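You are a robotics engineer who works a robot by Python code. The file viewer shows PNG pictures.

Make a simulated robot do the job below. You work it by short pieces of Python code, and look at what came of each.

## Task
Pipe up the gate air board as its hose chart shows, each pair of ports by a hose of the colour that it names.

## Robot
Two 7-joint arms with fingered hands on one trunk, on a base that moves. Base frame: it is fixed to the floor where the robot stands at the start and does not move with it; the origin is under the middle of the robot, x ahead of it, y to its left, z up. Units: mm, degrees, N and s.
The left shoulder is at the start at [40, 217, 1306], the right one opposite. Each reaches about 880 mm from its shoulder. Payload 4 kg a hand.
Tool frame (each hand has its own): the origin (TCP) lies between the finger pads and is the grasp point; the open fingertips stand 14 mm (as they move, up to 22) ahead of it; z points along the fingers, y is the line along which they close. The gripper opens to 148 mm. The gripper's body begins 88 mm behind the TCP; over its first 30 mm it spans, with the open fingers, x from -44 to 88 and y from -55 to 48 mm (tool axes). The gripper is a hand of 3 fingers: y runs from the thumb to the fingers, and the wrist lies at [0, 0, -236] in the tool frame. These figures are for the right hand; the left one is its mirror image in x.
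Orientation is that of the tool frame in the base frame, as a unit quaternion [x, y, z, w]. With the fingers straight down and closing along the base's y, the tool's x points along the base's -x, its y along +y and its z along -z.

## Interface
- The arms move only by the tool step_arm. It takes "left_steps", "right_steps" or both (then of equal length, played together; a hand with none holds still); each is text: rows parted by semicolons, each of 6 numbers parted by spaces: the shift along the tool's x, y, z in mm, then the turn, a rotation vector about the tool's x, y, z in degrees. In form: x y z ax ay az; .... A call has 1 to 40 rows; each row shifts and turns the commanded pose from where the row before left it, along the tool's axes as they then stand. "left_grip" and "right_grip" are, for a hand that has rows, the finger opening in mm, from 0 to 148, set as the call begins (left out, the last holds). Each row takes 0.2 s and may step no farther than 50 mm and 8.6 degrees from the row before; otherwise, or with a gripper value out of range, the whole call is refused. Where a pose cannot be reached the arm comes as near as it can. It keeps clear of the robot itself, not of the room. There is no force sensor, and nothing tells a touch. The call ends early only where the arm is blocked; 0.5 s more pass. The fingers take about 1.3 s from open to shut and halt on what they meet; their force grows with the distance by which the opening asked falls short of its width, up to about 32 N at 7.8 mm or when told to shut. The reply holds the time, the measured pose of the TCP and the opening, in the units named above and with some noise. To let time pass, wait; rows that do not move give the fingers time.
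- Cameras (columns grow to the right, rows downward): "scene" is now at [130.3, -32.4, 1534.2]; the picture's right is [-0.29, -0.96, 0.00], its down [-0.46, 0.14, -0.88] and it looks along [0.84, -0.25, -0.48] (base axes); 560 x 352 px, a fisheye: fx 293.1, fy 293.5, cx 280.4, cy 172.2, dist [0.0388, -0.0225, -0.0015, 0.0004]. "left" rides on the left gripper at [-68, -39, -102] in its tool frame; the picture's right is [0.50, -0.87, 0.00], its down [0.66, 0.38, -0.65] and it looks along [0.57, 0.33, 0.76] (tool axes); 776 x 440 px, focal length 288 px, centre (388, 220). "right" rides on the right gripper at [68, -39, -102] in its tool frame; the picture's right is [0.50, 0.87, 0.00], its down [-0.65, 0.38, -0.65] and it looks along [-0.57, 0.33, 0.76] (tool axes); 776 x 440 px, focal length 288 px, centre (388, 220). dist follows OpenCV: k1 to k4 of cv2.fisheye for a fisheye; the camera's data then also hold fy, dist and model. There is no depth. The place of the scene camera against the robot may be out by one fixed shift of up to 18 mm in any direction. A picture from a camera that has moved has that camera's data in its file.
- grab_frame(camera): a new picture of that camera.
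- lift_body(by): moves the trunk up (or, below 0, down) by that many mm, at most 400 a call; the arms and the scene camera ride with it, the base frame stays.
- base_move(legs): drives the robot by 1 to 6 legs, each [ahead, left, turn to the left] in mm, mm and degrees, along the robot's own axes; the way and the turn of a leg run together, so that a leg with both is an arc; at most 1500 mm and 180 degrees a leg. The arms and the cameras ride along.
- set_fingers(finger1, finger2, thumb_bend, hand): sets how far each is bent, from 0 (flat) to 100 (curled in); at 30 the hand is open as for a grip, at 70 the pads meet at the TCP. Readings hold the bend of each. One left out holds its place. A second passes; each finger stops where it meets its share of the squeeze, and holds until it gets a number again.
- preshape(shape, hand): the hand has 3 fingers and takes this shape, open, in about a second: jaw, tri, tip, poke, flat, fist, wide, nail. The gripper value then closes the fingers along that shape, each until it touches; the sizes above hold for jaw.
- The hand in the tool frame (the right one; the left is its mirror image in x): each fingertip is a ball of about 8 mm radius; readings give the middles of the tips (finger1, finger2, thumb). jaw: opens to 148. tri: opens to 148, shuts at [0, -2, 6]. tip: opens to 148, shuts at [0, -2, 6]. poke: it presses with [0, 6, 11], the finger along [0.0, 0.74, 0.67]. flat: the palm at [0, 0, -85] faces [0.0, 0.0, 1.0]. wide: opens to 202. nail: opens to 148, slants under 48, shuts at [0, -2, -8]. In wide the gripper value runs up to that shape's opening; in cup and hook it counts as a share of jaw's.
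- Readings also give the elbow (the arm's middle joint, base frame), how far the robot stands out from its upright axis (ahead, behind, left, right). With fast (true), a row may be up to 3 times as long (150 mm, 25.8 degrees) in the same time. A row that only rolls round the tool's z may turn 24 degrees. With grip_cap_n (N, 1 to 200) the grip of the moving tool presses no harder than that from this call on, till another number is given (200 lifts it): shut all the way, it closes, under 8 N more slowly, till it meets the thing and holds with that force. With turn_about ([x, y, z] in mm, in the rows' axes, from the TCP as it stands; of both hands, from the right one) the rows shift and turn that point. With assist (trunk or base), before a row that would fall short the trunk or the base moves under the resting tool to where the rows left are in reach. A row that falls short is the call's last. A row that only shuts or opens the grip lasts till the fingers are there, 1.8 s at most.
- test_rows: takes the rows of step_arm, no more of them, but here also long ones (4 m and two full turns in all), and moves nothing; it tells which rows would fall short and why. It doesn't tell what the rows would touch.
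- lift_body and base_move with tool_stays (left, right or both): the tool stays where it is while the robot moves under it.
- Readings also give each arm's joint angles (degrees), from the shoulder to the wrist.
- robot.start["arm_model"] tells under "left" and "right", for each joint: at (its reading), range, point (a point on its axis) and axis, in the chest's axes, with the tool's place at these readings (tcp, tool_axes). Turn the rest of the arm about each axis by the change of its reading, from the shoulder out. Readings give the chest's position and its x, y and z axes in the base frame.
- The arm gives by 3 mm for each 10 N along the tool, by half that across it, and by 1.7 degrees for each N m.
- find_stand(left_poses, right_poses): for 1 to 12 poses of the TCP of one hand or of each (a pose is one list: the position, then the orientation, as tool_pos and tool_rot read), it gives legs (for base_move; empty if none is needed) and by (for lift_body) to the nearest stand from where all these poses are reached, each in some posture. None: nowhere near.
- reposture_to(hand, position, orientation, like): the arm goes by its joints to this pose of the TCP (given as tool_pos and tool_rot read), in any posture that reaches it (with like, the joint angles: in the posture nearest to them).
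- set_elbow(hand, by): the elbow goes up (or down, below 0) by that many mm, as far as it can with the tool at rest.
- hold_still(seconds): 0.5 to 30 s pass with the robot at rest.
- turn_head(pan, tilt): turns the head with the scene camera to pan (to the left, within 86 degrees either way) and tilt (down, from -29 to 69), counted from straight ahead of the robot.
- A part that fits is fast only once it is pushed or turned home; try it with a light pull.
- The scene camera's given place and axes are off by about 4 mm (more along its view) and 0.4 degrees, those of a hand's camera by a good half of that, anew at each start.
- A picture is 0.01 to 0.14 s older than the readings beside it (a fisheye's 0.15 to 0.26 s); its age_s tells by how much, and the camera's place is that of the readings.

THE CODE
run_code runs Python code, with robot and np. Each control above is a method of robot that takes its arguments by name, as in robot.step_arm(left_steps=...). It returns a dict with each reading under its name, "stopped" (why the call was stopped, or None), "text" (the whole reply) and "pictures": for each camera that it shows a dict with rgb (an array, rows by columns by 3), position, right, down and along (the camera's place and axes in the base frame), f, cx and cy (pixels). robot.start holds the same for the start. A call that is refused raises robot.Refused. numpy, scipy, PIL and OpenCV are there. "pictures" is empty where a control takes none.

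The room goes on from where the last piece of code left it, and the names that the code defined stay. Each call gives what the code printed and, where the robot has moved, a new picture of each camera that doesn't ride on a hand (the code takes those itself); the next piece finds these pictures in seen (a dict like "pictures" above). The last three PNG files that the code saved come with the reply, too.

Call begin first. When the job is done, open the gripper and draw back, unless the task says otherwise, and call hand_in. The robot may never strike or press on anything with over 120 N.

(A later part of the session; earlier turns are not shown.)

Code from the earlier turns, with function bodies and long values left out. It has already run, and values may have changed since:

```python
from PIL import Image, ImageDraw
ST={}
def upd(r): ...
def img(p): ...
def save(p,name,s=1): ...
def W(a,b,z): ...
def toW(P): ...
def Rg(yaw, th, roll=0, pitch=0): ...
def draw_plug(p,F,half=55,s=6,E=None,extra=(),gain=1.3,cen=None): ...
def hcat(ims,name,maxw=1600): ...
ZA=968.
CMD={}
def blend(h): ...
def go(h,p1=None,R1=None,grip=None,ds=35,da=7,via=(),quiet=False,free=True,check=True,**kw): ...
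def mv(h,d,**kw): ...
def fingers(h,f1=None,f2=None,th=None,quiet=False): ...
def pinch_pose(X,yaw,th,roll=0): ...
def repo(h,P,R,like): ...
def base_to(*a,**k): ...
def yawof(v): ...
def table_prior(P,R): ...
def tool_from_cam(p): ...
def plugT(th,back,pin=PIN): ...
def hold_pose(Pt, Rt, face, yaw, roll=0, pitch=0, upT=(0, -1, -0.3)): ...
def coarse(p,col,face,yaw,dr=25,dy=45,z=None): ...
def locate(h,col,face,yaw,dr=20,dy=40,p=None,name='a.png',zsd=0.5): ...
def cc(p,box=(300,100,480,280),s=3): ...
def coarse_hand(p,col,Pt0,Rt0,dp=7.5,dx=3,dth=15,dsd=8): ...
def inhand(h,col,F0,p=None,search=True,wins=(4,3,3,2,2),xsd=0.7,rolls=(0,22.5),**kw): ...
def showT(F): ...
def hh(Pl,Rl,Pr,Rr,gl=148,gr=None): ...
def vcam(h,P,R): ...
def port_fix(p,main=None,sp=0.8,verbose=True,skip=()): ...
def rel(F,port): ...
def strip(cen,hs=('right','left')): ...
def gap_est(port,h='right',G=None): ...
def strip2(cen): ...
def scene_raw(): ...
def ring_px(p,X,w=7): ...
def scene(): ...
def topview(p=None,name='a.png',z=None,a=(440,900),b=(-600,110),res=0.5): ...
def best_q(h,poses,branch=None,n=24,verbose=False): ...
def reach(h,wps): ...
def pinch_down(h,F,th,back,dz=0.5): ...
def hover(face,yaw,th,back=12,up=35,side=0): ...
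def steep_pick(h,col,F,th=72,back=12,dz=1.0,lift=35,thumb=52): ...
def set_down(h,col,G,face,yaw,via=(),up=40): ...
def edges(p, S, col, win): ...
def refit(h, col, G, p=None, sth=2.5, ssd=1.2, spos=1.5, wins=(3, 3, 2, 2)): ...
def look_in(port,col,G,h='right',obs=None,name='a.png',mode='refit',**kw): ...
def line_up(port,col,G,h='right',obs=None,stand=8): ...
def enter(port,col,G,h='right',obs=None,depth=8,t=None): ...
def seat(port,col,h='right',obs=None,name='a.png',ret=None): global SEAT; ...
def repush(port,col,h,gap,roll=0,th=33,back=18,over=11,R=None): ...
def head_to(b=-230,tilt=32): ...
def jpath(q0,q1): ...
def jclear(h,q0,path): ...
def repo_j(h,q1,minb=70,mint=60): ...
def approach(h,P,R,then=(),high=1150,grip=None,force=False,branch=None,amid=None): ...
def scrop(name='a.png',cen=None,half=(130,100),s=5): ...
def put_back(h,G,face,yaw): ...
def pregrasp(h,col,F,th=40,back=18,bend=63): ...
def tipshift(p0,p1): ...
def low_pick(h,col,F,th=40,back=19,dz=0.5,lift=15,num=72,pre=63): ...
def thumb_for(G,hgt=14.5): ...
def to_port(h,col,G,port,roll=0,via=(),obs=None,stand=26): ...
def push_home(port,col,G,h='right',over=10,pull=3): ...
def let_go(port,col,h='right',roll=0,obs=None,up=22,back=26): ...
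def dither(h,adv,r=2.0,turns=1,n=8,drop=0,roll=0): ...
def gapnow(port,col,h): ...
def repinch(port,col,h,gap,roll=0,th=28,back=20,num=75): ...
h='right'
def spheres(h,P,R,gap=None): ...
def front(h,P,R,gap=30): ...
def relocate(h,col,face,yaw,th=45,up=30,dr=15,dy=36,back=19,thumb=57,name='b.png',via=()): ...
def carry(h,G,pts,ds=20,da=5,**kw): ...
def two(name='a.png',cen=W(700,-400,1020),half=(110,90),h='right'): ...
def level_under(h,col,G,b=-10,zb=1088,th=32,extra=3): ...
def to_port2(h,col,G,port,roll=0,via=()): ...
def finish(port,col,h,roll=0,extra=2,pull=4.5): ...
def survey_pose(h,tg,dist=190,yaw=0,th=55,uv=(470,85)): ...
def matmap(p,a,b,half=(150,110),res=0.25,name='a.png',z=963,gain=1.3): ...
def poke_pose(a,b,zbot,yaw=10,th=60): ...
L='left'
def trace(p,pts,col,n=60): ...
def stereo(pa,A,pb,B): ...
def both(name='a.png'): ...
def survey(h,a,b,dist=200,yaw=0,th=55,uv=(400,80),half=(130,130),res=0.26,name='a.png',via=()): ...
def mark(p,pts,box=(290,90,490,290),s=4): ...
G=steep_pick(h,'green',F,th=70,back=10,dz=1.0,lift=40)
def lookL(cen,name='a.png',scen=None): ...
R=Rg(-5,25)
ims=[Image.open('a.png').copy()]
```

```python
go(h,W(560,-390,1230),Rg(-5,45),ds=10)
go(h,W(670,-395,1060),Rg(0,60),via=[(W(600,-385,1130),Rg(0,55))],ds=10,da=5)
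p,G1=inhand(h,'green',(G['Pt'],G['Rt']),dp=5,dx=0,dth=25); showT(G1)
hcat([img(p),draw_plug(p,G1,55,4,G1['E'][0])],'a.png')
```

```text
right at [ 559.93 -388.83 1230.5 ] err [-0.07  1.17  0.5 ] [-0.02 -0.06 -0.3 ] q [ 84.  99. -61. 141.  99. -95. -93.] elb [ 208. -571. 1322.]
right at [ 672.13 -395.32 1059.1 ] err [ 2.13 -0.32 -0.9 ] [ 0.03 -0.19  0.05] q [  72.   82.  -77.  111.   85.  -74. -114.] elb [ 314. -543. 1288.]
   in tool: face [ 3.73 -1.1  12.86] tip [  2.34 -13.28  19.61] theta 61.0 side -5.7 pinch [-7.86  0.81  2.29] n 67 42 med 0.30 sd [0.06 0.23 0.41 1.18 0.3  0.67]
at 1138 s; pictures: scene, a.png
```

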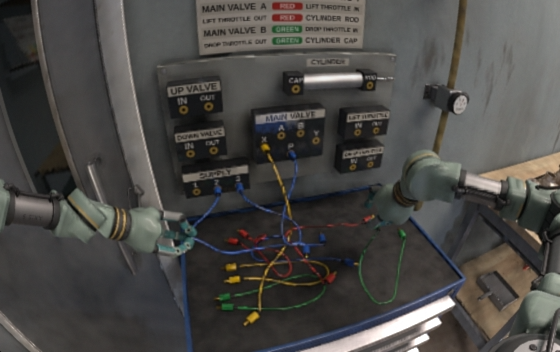

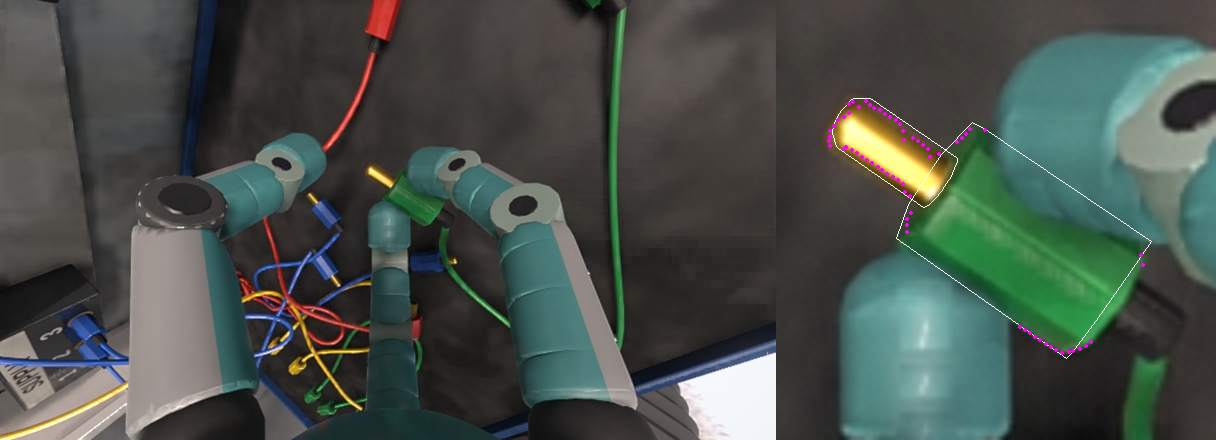

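```python
set_down(h,'green',G1,W(722,-405,ZA),-15,up=15)
go(h,W(640,-500,1130),Rg(0,50),via=[(W(700,-420,1080),None)])
p=scene(); topview(p)
```

```text
right at [ 717.68 -398.61  994.3 ] err [ 1.14  0.58 -1.01] [-0.12 -0.08  0.05] q [ 68.  70. -80.  99.  76. -79. -90.] elb [ 372. -513. 1256.]
   in tool: face [ 4.56 -2.1  10.63] tip [  3.63 -14.87  16.29] theta 66.1 side -3.8 pinch [-7.56  0.7   0.36] n 69 44 med 0.15 sd [0.12 0.18 0.33 2.83 0.94 0.33]
right at [ 640.89 -499.45 1129.9 ] err [ 0.89  0.55 -0.1 ] [ 0.13 -0.08 -0.35] q [  75.   99.  -75.  110.   91.  -61. -136.] elb [ 214. -572. 1318.]
at 1147 s; pictures: scene, a.png
```

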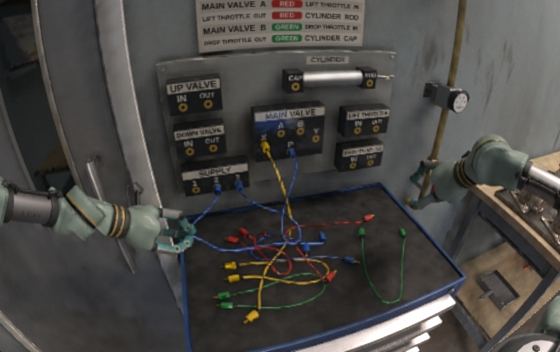

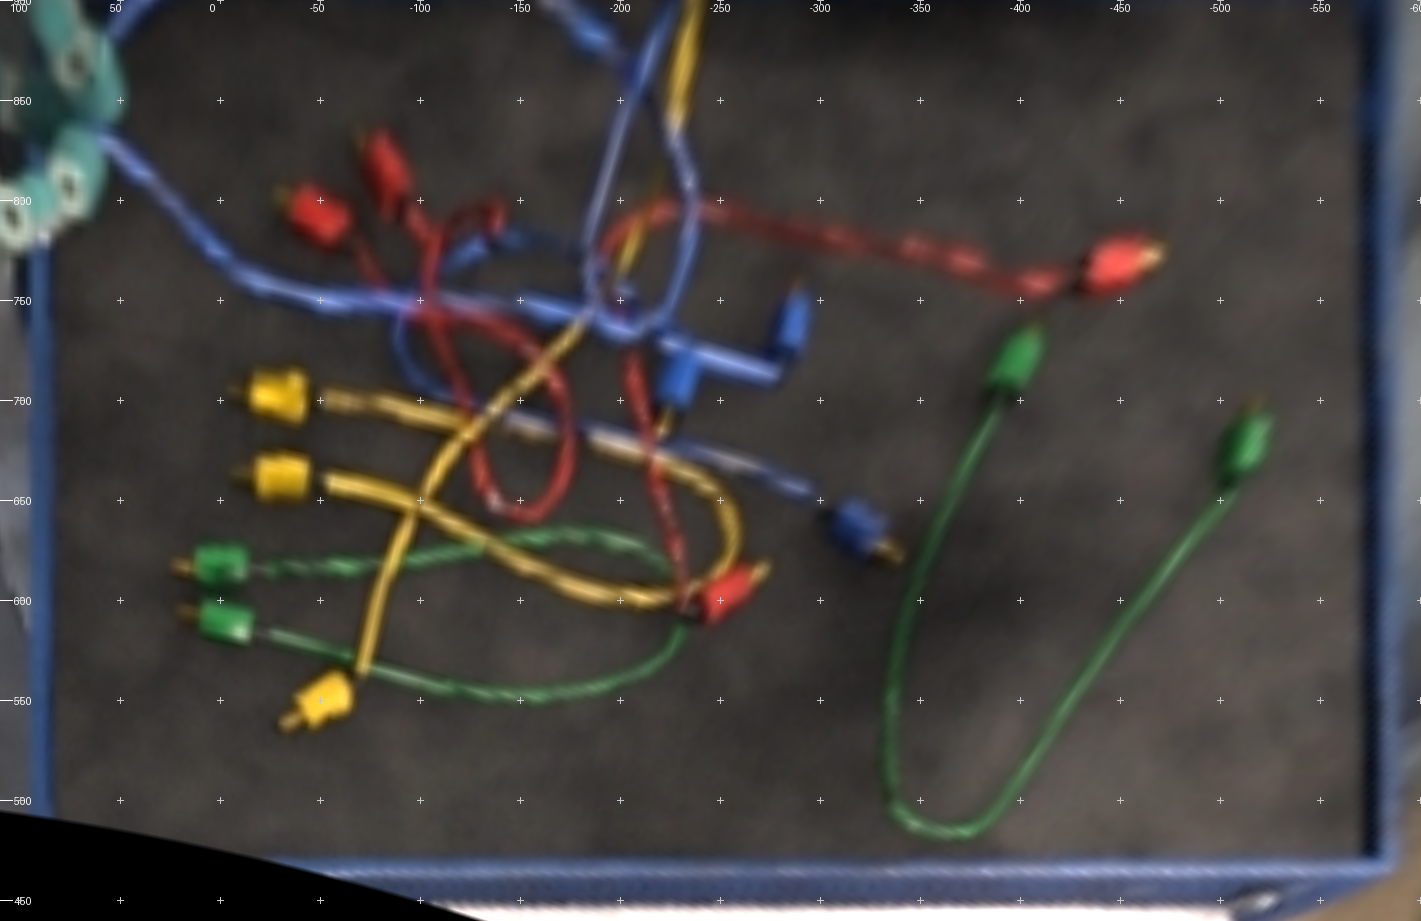

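```python
f0=W(611,-264,ZA)
F=relocate(h,'red',f0,-55,th=66,up=40,dr=12,dy=24,back=12,name='a.png',via=[(W(620,-350,1100),Rg(-30,60))])
```

```text
right at [ 601.81 -265.01 1018.7 ] err [-0.38  0.35  0.54] [-0.14  0.29  0.13] q [  80.   56.  -92.  122.  107. -126.   -5.] elb [ 449. -447. 1264.]
score 1.35 face [ 607.8  -260.88  967.83] yaw -57.8 pitch 0.4 n 87 33 med 0.17 inl 0.93 sd [0.09 0.09 0.16 1.25 0.46 0.33]
at 1151 s; pictures: scene, a.png
```

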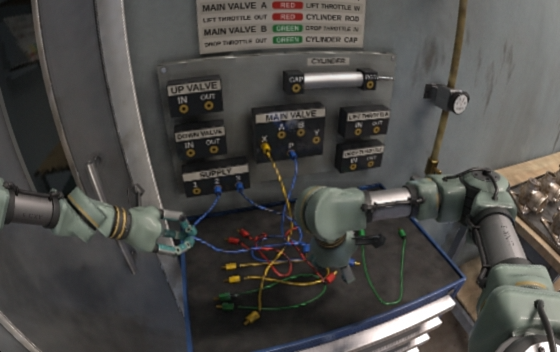

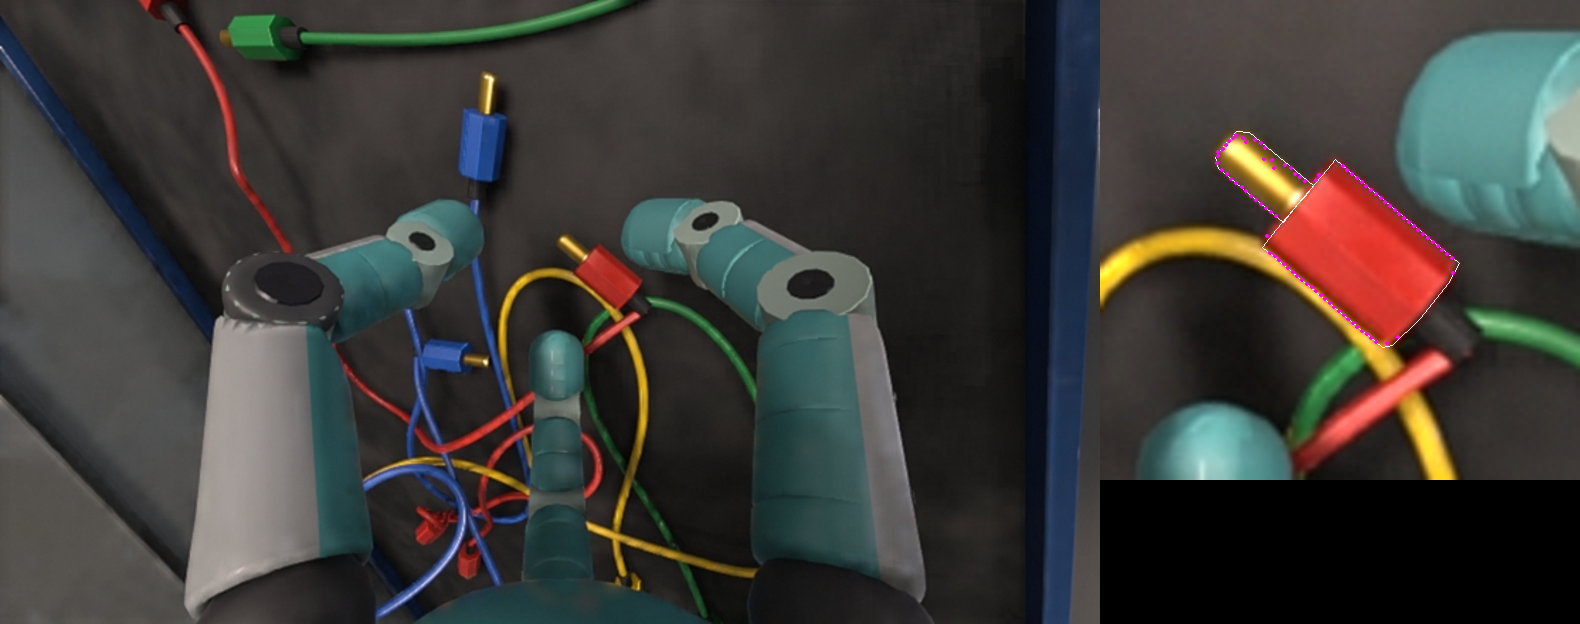

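```python
G=steep_pick(h,'red',F,th=70,back=12,dz=2.0,lift=40)
save(G['cams'][0],'a.png',1.5)
```

```text
right at [ 604.88 -258.93  980.7 ] err [-1.19 -0.79  1.13] [-0.04 -0.03  0.06] q [  75.   55.  -89.  117.  102. -119.   -9.] elb [ 447. -444. 1245.]
right bend [67.0, 67.0, 53.0] tips [[13.2, 3.3, 6.9], [-13.2, 2.7, 6.8], [-0.3, -41.1, 6.1]]
   in tool: face [-0.35 -3.21 17.18] tip [ -0.91 -15.67  23.54] theta 63.0 side -2.3 pinch [-10.61  -2.43   6.08] n 56 34 med 0.21 sd [0.2  0.14 0.43 2.64 0.97 0.3 ]
at 1157 s; pictures: scene, b.png, a.png
```

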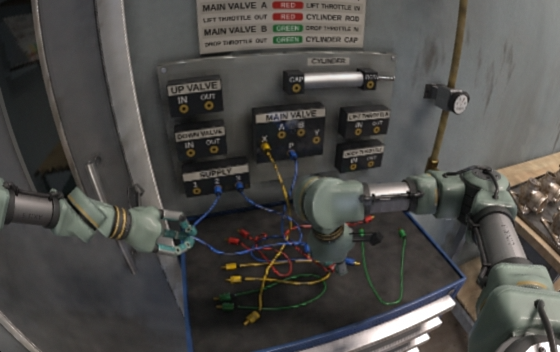

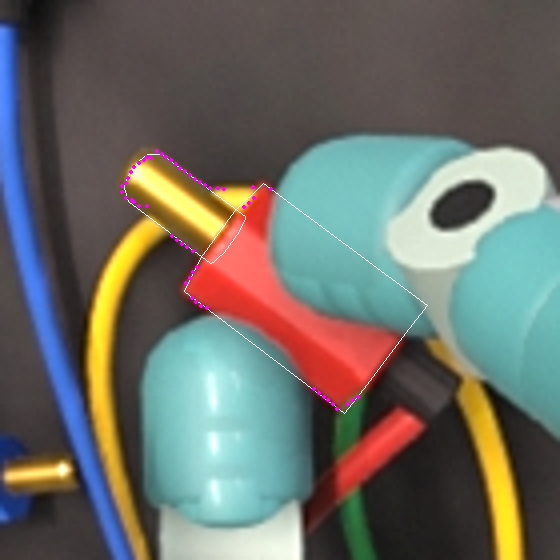

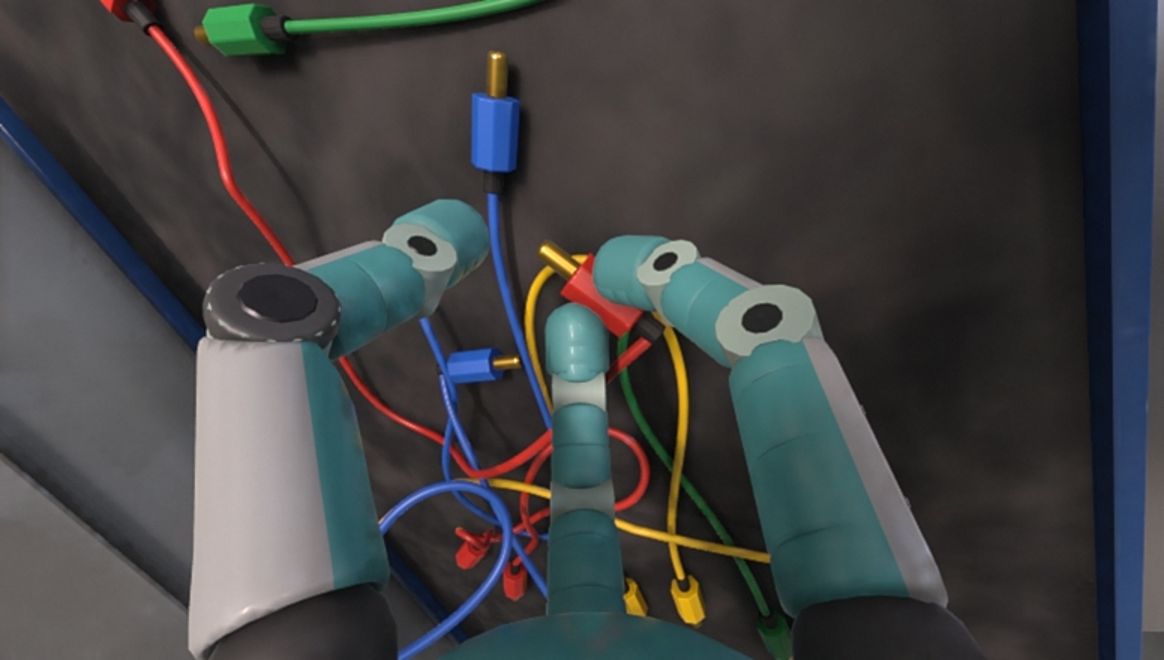

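```python
go(h,W(680,-300,1120),Rg(-45,62),via=[(W(630,-270,1070),None)],ds=8,da=4)
print(ST['right_fingertips'])
lookL(W(730,-250,1010),'b.png')
go(h,W(740,-400,1170),Rg(-30,55),ds=8,da=4)
print(ST['right_fingertips'])
lookL(W(730,-290,1010),'a.png')
```

```text
right at [ 679.75 -299.03 1119.5 ] err [-0.25  0.97 -0.5 ] [-0.12  0.19 -0.13] q [  89.   57.  -84.  111.  111. -130.  -29.] elb [ 442. -453. 1309.]
[[12.2, 4.4, 6.5], [-11.2, 2.1, 6.6], [-0.3, -41.1, 6.1]]
right at [ 739.46 -399.17 1170.1 ] err [-0.54  0.83  0.1 ] [0.2  0.03 0.08] q [  84.   66.  -70.  101.   94. -114.  -74.] elb [ 400. -495. 1299.]
[[11.7, 4.0, 7.6], [-11.2, 2.1, 6.6], [-0.3, -41.1, 6.1]]
at 1166 s; pictures: scene, b.png, a.png
```

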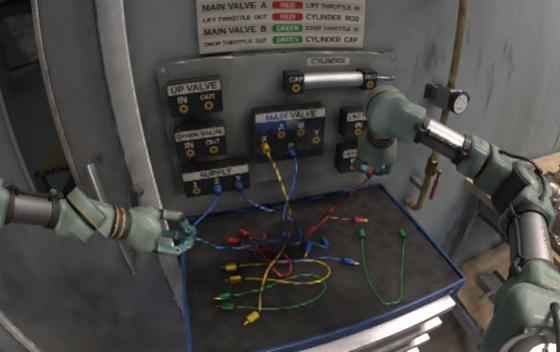

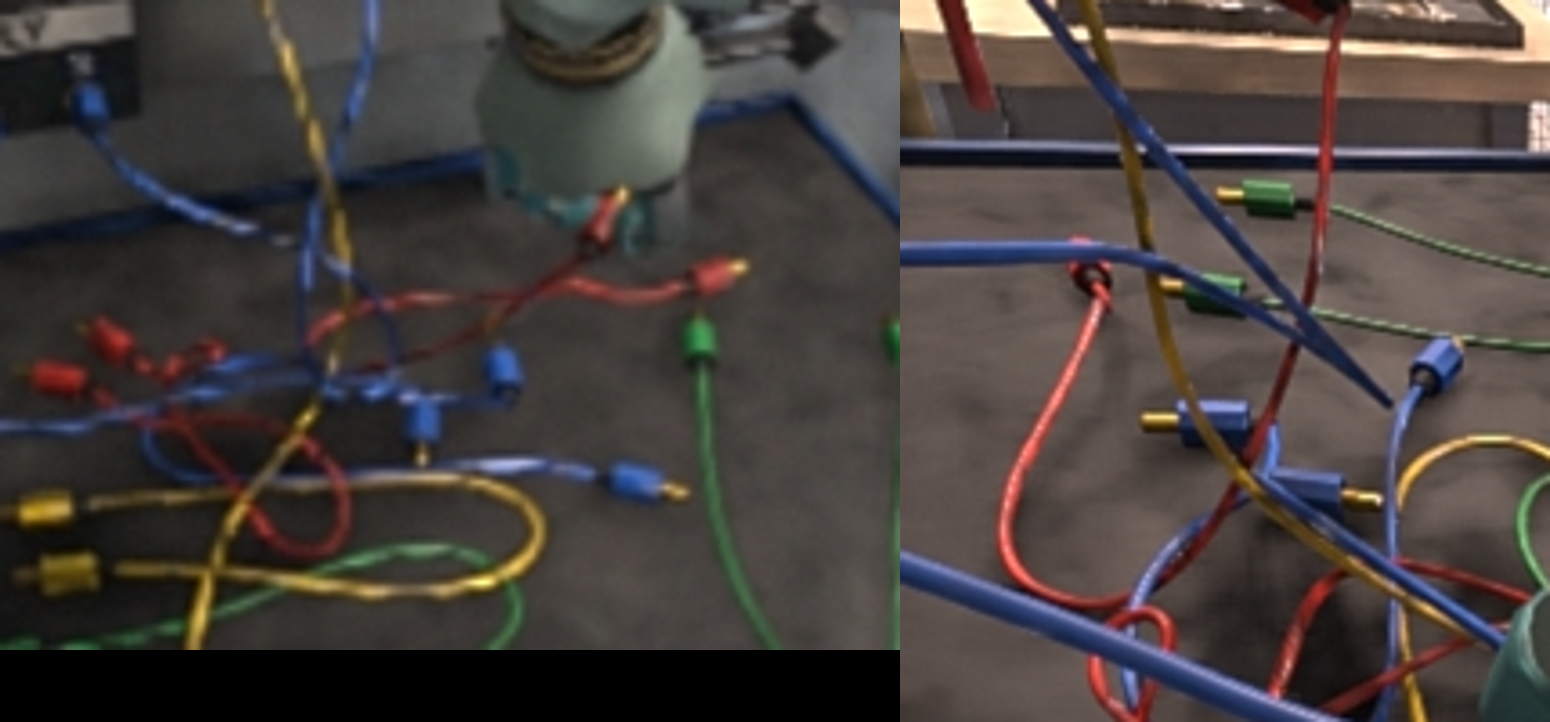

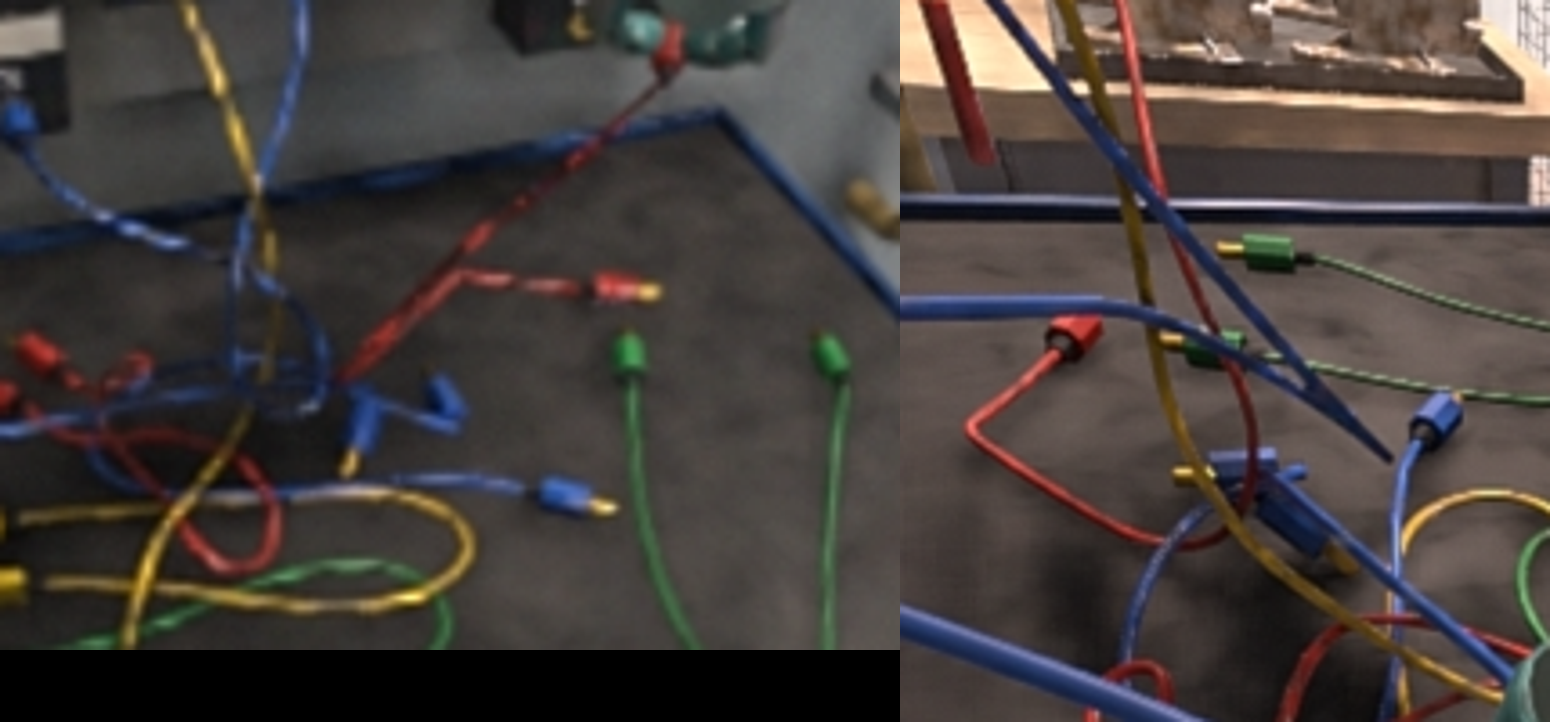

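```python
go(h,W(760,-450,1090),Rg(-30,58),ds=10,da=4)
go(L,W(755,85,1130),Rg(-65,40),via=[(W(725,70,1115),None)],ds=8,free=False)
print(ST['right_fingertips'])
lookL(W(730,-250,1010),'a.png')
```

```text
right at [ 760.09 -449.53 1090.1 ] err [0.09 0.47 0.1 ] [-0.07 -0.32  0.09] q [ 74.  68. -69.  90.  84. -95. -89.] elb [ 390. -499. 1272.]
left at [ 754.08   84.44 1130.2 ] err [-0.92 -0.56  0.2 ] [-0.08 -0.14 -0.05] q [ 108.   14. -136.   67.   -5.   38.  -90.] elb [ 430.  342. 1399.]
[[11.7, 4.0, 7.6], [-11.5, 3.2, 7.3], [-0.3, -41.1, 6.1]]
at 1173 s; pictures: scene, a.png
```

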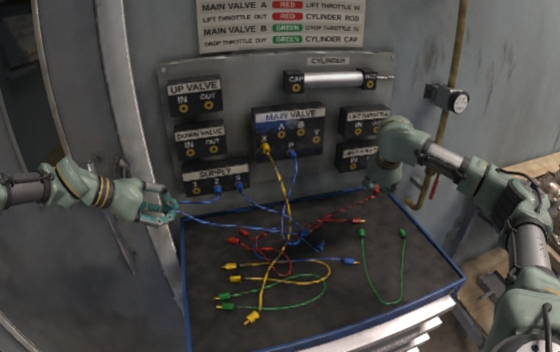

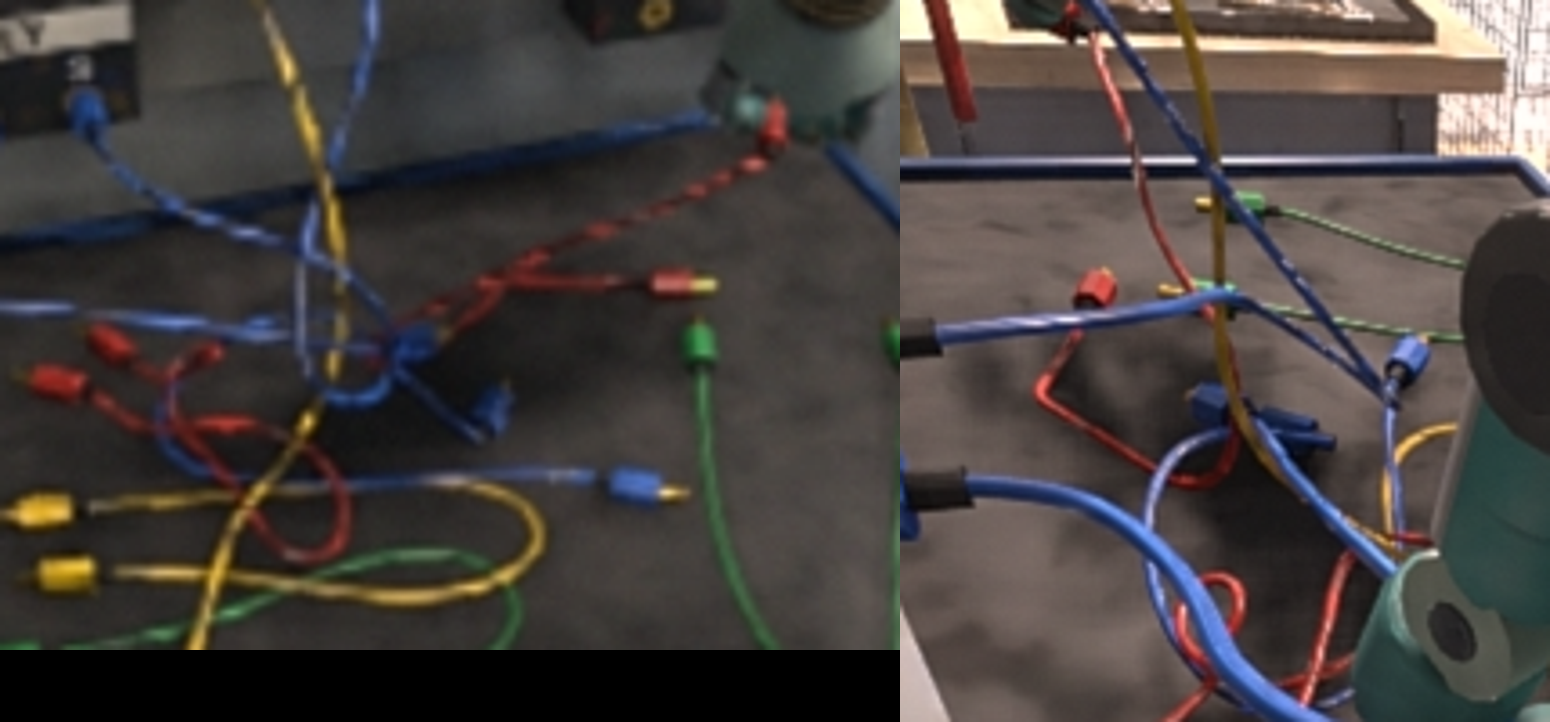

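```python
go(h,W(790,-540,1050),Rg(-30,58),ds=8,da=4)
print(ST['right_fingertips'])
lookL(W(730,-290,1010),'a.png')
```

```text
right at [ 790.7  -539.95 1050.8 ] err [0.7  0.05 0.8 ] [-0.12 -0.22  0.06] q [  69.   66.  -66.   68.   81.  -79. -113.] elb [ 396. -495. 1253.]
[[11.7, 4.0, 7.6], [-11.5, 3.2, 7.3], [-0.3, -41.1, 6.1]]
at 1176 s; pictures: scene, a.png
```

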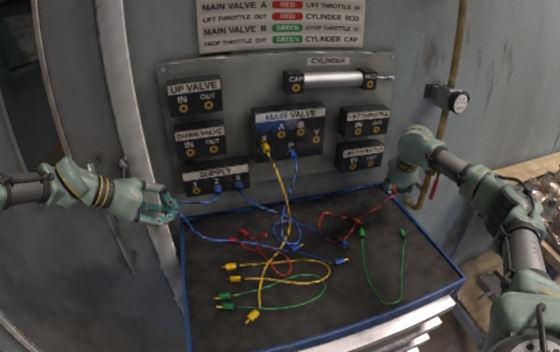

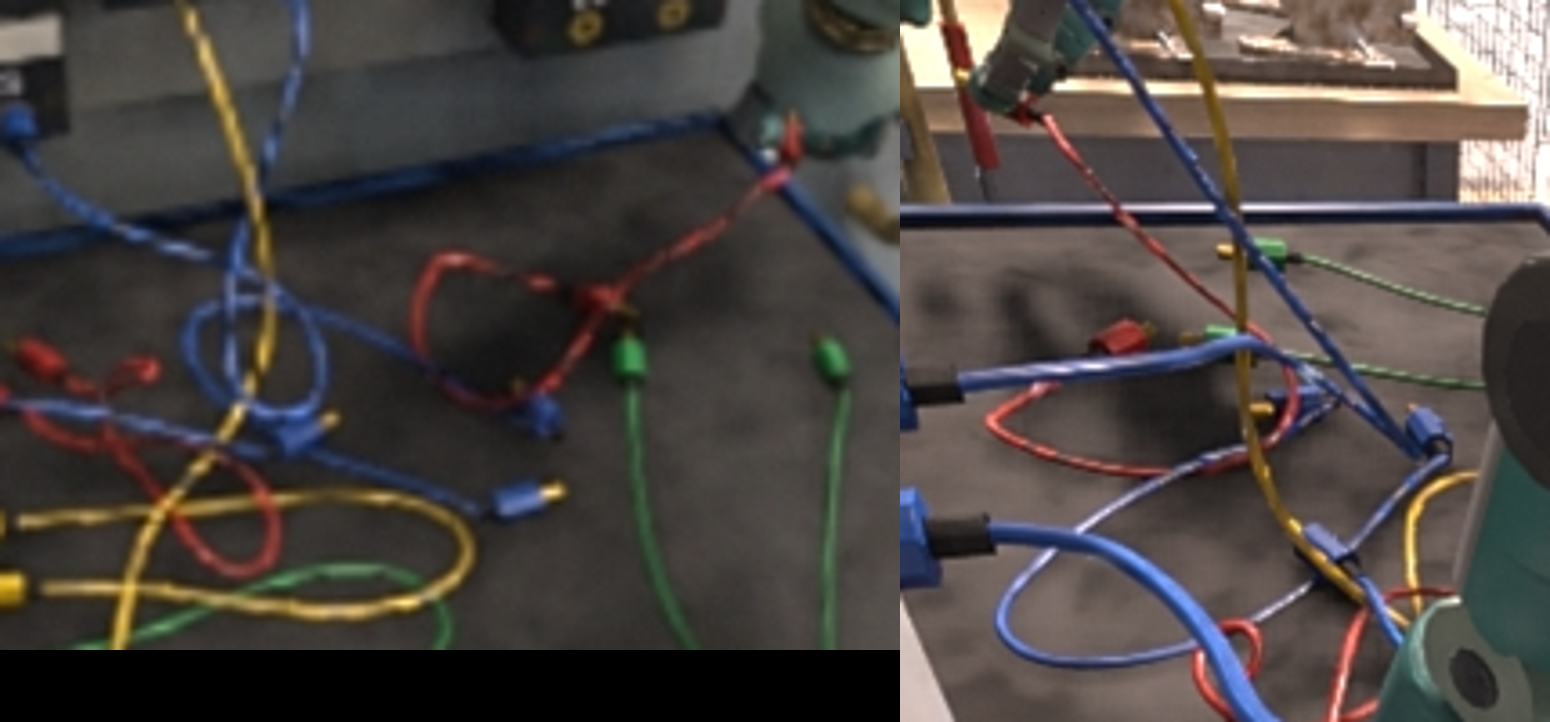

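```python
go(h,W(790,-510,1010),Rg(-30,62),ds=8,da=4)
p,G1=inhand(h,'red',(G['Pt'],G['Rt']),dp=5,dx=0,dth=25); showT(G1)
P,R=CMD[h]; fw=toW(P+R@G1['Pt']); print(fw)
go(h,W(790,-510,986),R,ds=6,free=False)
fingers(h,60,60,57,quiet=True); mv(h,(0,0,30),ds=10,quiet=True)
F=relocate(h,'red',W(fw[0],fw[1],ZA),-35,th=55,up=34,dr=18,dy=48,back=14,name='a.png')
```

```text
right at [ 790.06 -509.61 1010.2 ] err [0.06 0.39 0.2 ] [-0.36  0.04 -0.1 ] q [  67.   62.  -67.   65.   82.  -80. -111.] elb [ 414. -477. 1237.]
   in tool: face [-0.11 -3.07 17.44] tip [  0.6  -16.1   22.53] theta 68.7 side 2.9 pinch [-9.83 -2.84  6.3 ] n 63 44 med 0.15 sd [0.19 0.2  0.44 2.01 0.74 0.85]
[ 799.5  -515.3   996.09]
right at [ 790.87 -510.1   987.2 ] err [ 0.87 -0.1   1.2 ] [-0.23  0.12  0.18] q [  65.   61.  -67.   64.   80.  -76. -112.] elb [ 412. -476. 1229.]
right at [ 789.11 -516.77 1014.1 ] err [0.76 0.48 0.59] [ 0.24 -0.01  0.26] q [ 64.  64. -68.  73.  72. -77. -99.] elb [ 399. -488. 1235.]
score 1.36 face [ 793.46 -515.52  967.94] yaw -62.7 pitch 0.1 n 84 36 med 0.12 inl 0.83 sd [0.11 0.11 0.16 1.71 0.49 0.34]
at 1185 s; pictures: scene, a.png
```

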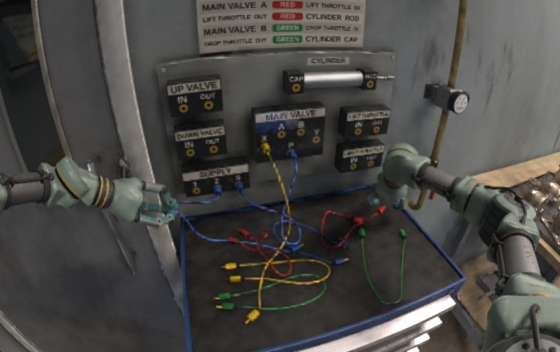

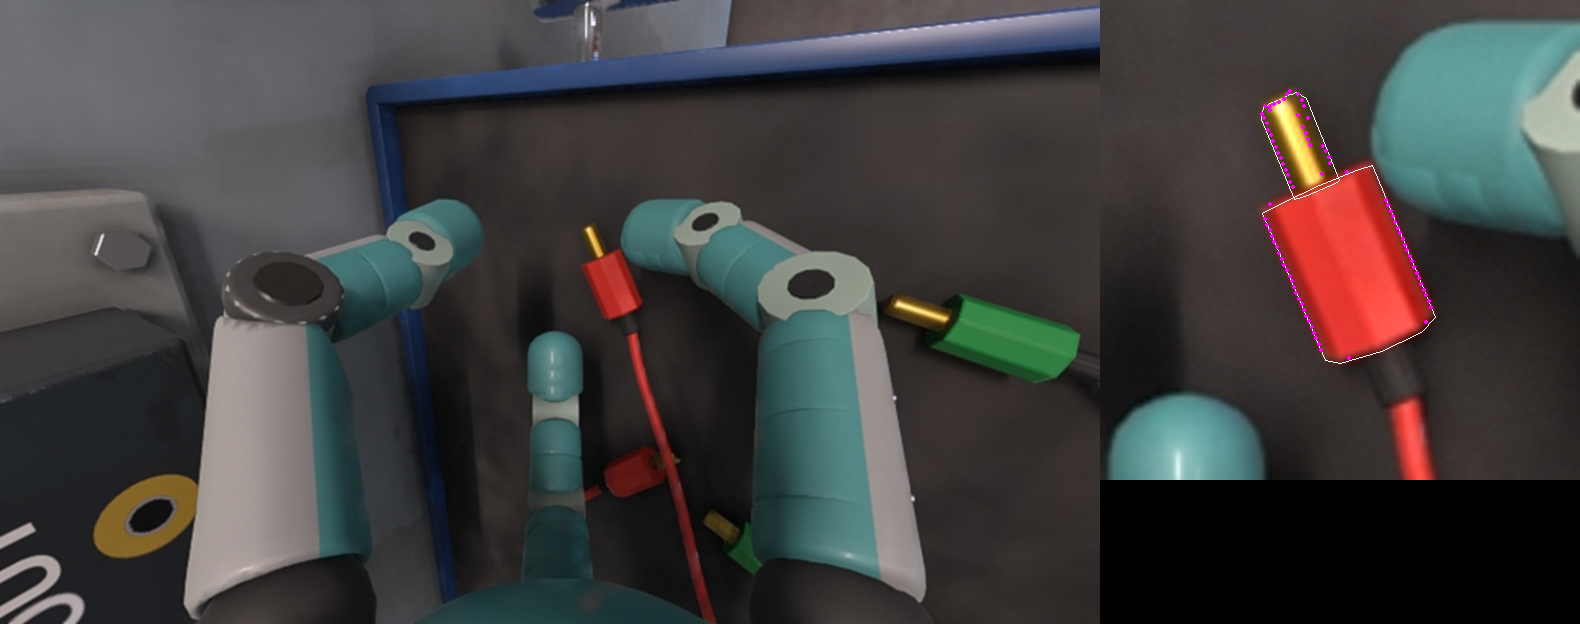

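```python
Pl,Rl=hover(F['P'],F['yaw'],38,19,0); print(front(h,Pl,Rl,30),reach(h,[(Pl+[0,0,20],Rl),(Pl,Rl)])[:100])
go(h,Pl+[0,0,22],Rl,ds=15,da=5)
G=low_pick(h,'red',F,th=37)
```

```text
{'hi': 792.3, 'lo': 816.7} every row is in reach
right fingertips at the last pose, as now bent (base frame): [[849.0, -335.0, 
right at [ 785.3  -501.41 1003.4 ] err [-0.53 -0.68  0.64] [-0.02 -0.13 -0.13] q [  62.   52.  -72.   72.   55. -103.  -50.] elb [ 440. -436. 1204.]
score 1.34 face [ 793.78 -516.28  967.46] yaw -61.8 pitch -0.5 n 65 26 med 0.10 inl 0.92 sd [0.27 0.08 0.28 1.56 0.38 0.31]
right at [ 784.58 -500.94  982.3 ] err [-0.74  0.98  1.4 ] [-0.33  0.37 -0.1 ] q [ 60.  52. -73.  71.  52. -99. -50.] elb [ 438. -431. 1194.]
right bend [66.0, 67.0, 56.0] tips [[14.1, 2.8, 7.0], [-13.1, 3.1, 8.2], [-0.5, -34.3, 6.2]]
   in tool: face [ 0.47 -4.01 24.06] tip [  0.35 -11.55  35.85] theta 32.6 side -0.5 pinch [-17.14  -0.22   2.81] n 56 22 med 0.16 sd [0.32 0.09 0.34 2.05 0.67 0.32]
at 1194 s; pictures: scene, b.png
```

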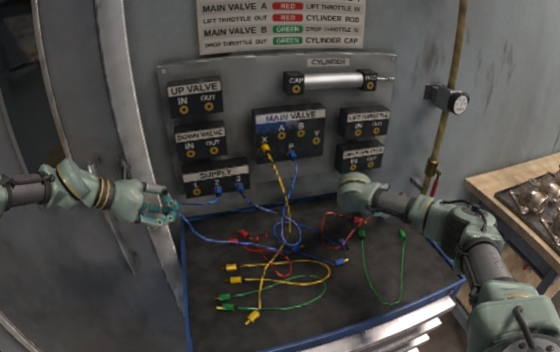

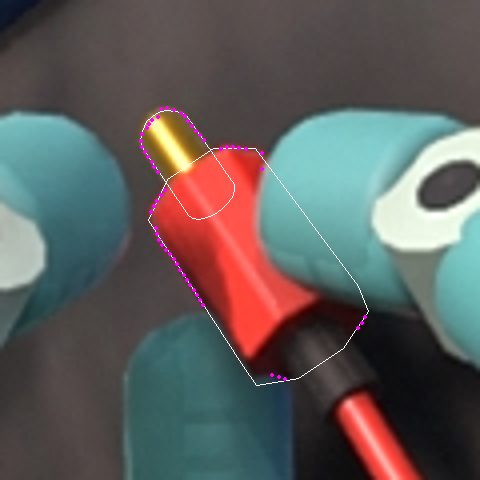

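```python
go(h,W(780,-450,1200),Rg(-30,10),via=[(W(785,-490,1080),Rg(-50,25))],ds=10,da=4)
lookL(W(730,-320,1020),'b.png')
go(h,W(780,-420,1320),Rg(-15,0),ds=8,da=4)
print(ST['right_fingertips'])
lookL(W(730,-320,1020),'a.png')
```

```text
right at [ 778.16 -450.2  1200.3 ] err [-1.84 -0.2   0.3 ] [ 0.02  0.04 -0.04] q [ 66.  72. -72. 111.  28. -93. -62.] elb [ 364. -515. 1258.]
right at [ 779.76 -420.36 1319.8 ] err [-0.24 -0.36 -0.2 ] [ 0.11 -0.03  0.04] q [ 74.  78. -68. 116.  23. -72. -77.] elb [ 332. -534. 1289.]
[[14.0, 2.6, 8.0], [-13.1, 3.1, 8.2], [-0.2, -22.9, 6.1]]
at 1204 s; pictures: scene, b.png, a.png
```

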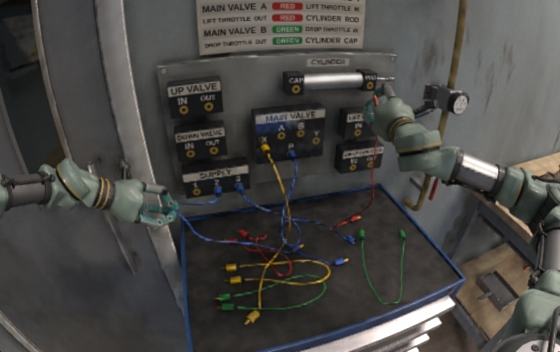

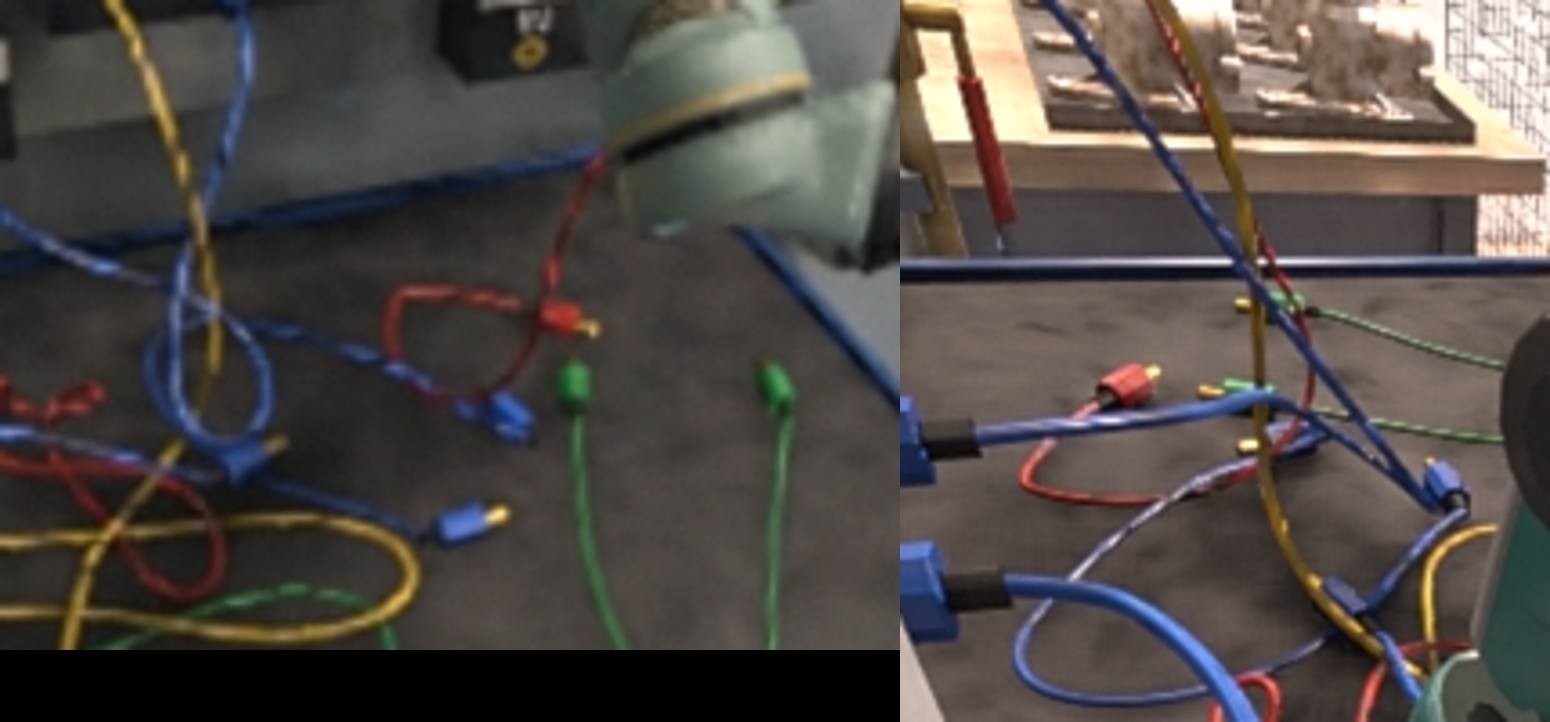

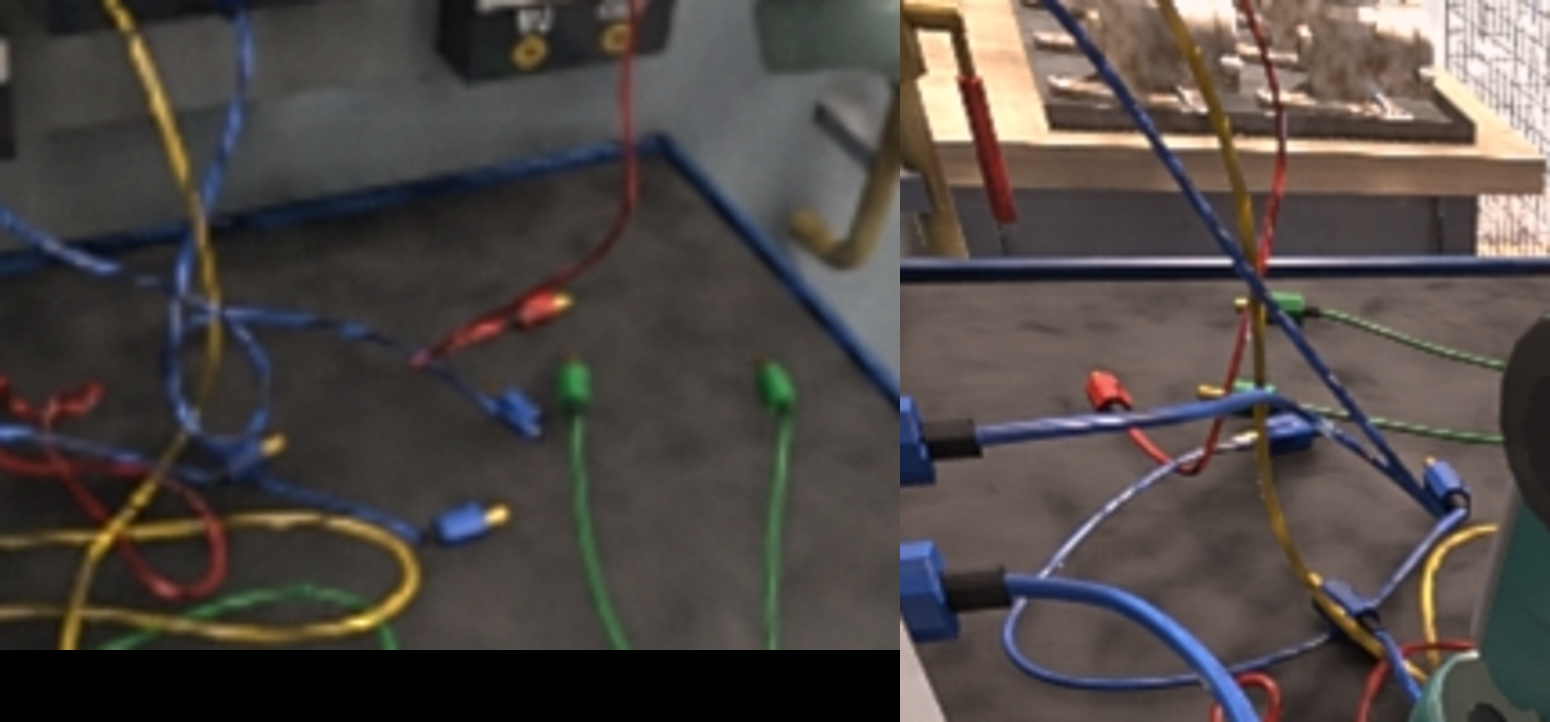

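```python
go(h,W(760,-370,1440),Rg(-10,-5),ds=7,da=4)
lookL(W(730,-320,1020),'b.png')
go(h,W(760,-370,1530),Rg(-10,-10),ds=6,da=4)
print(ST['right_fingertips'])
lookL(W(730,-320,1020),'a.png')
```

```text
right at [ 759.92 -368.74 1440.1 ] err [-0.08  1.26  0.1 ] [ 0.03  0.07 -0.14] q [ 83.  74. -60. 120.  37. -79. -89.] elb [ 356. -527. 1317.]
right at [ 760.12 -368.78 1529.8 ] err [ 0.12  1.22 -0.2 ] [ 0.05  0.12 -0.02] q [  92.   69.  -55.  113.   43.  -80. -100.] elb [ 381. -509. 1329.]
[[13.7, 3.9, 8.5], [-13.1, 3.1, 8.2], [-0.2, -22.9, 6.1]]
at 1216 s; pictures: scene, b.png, a.png
```

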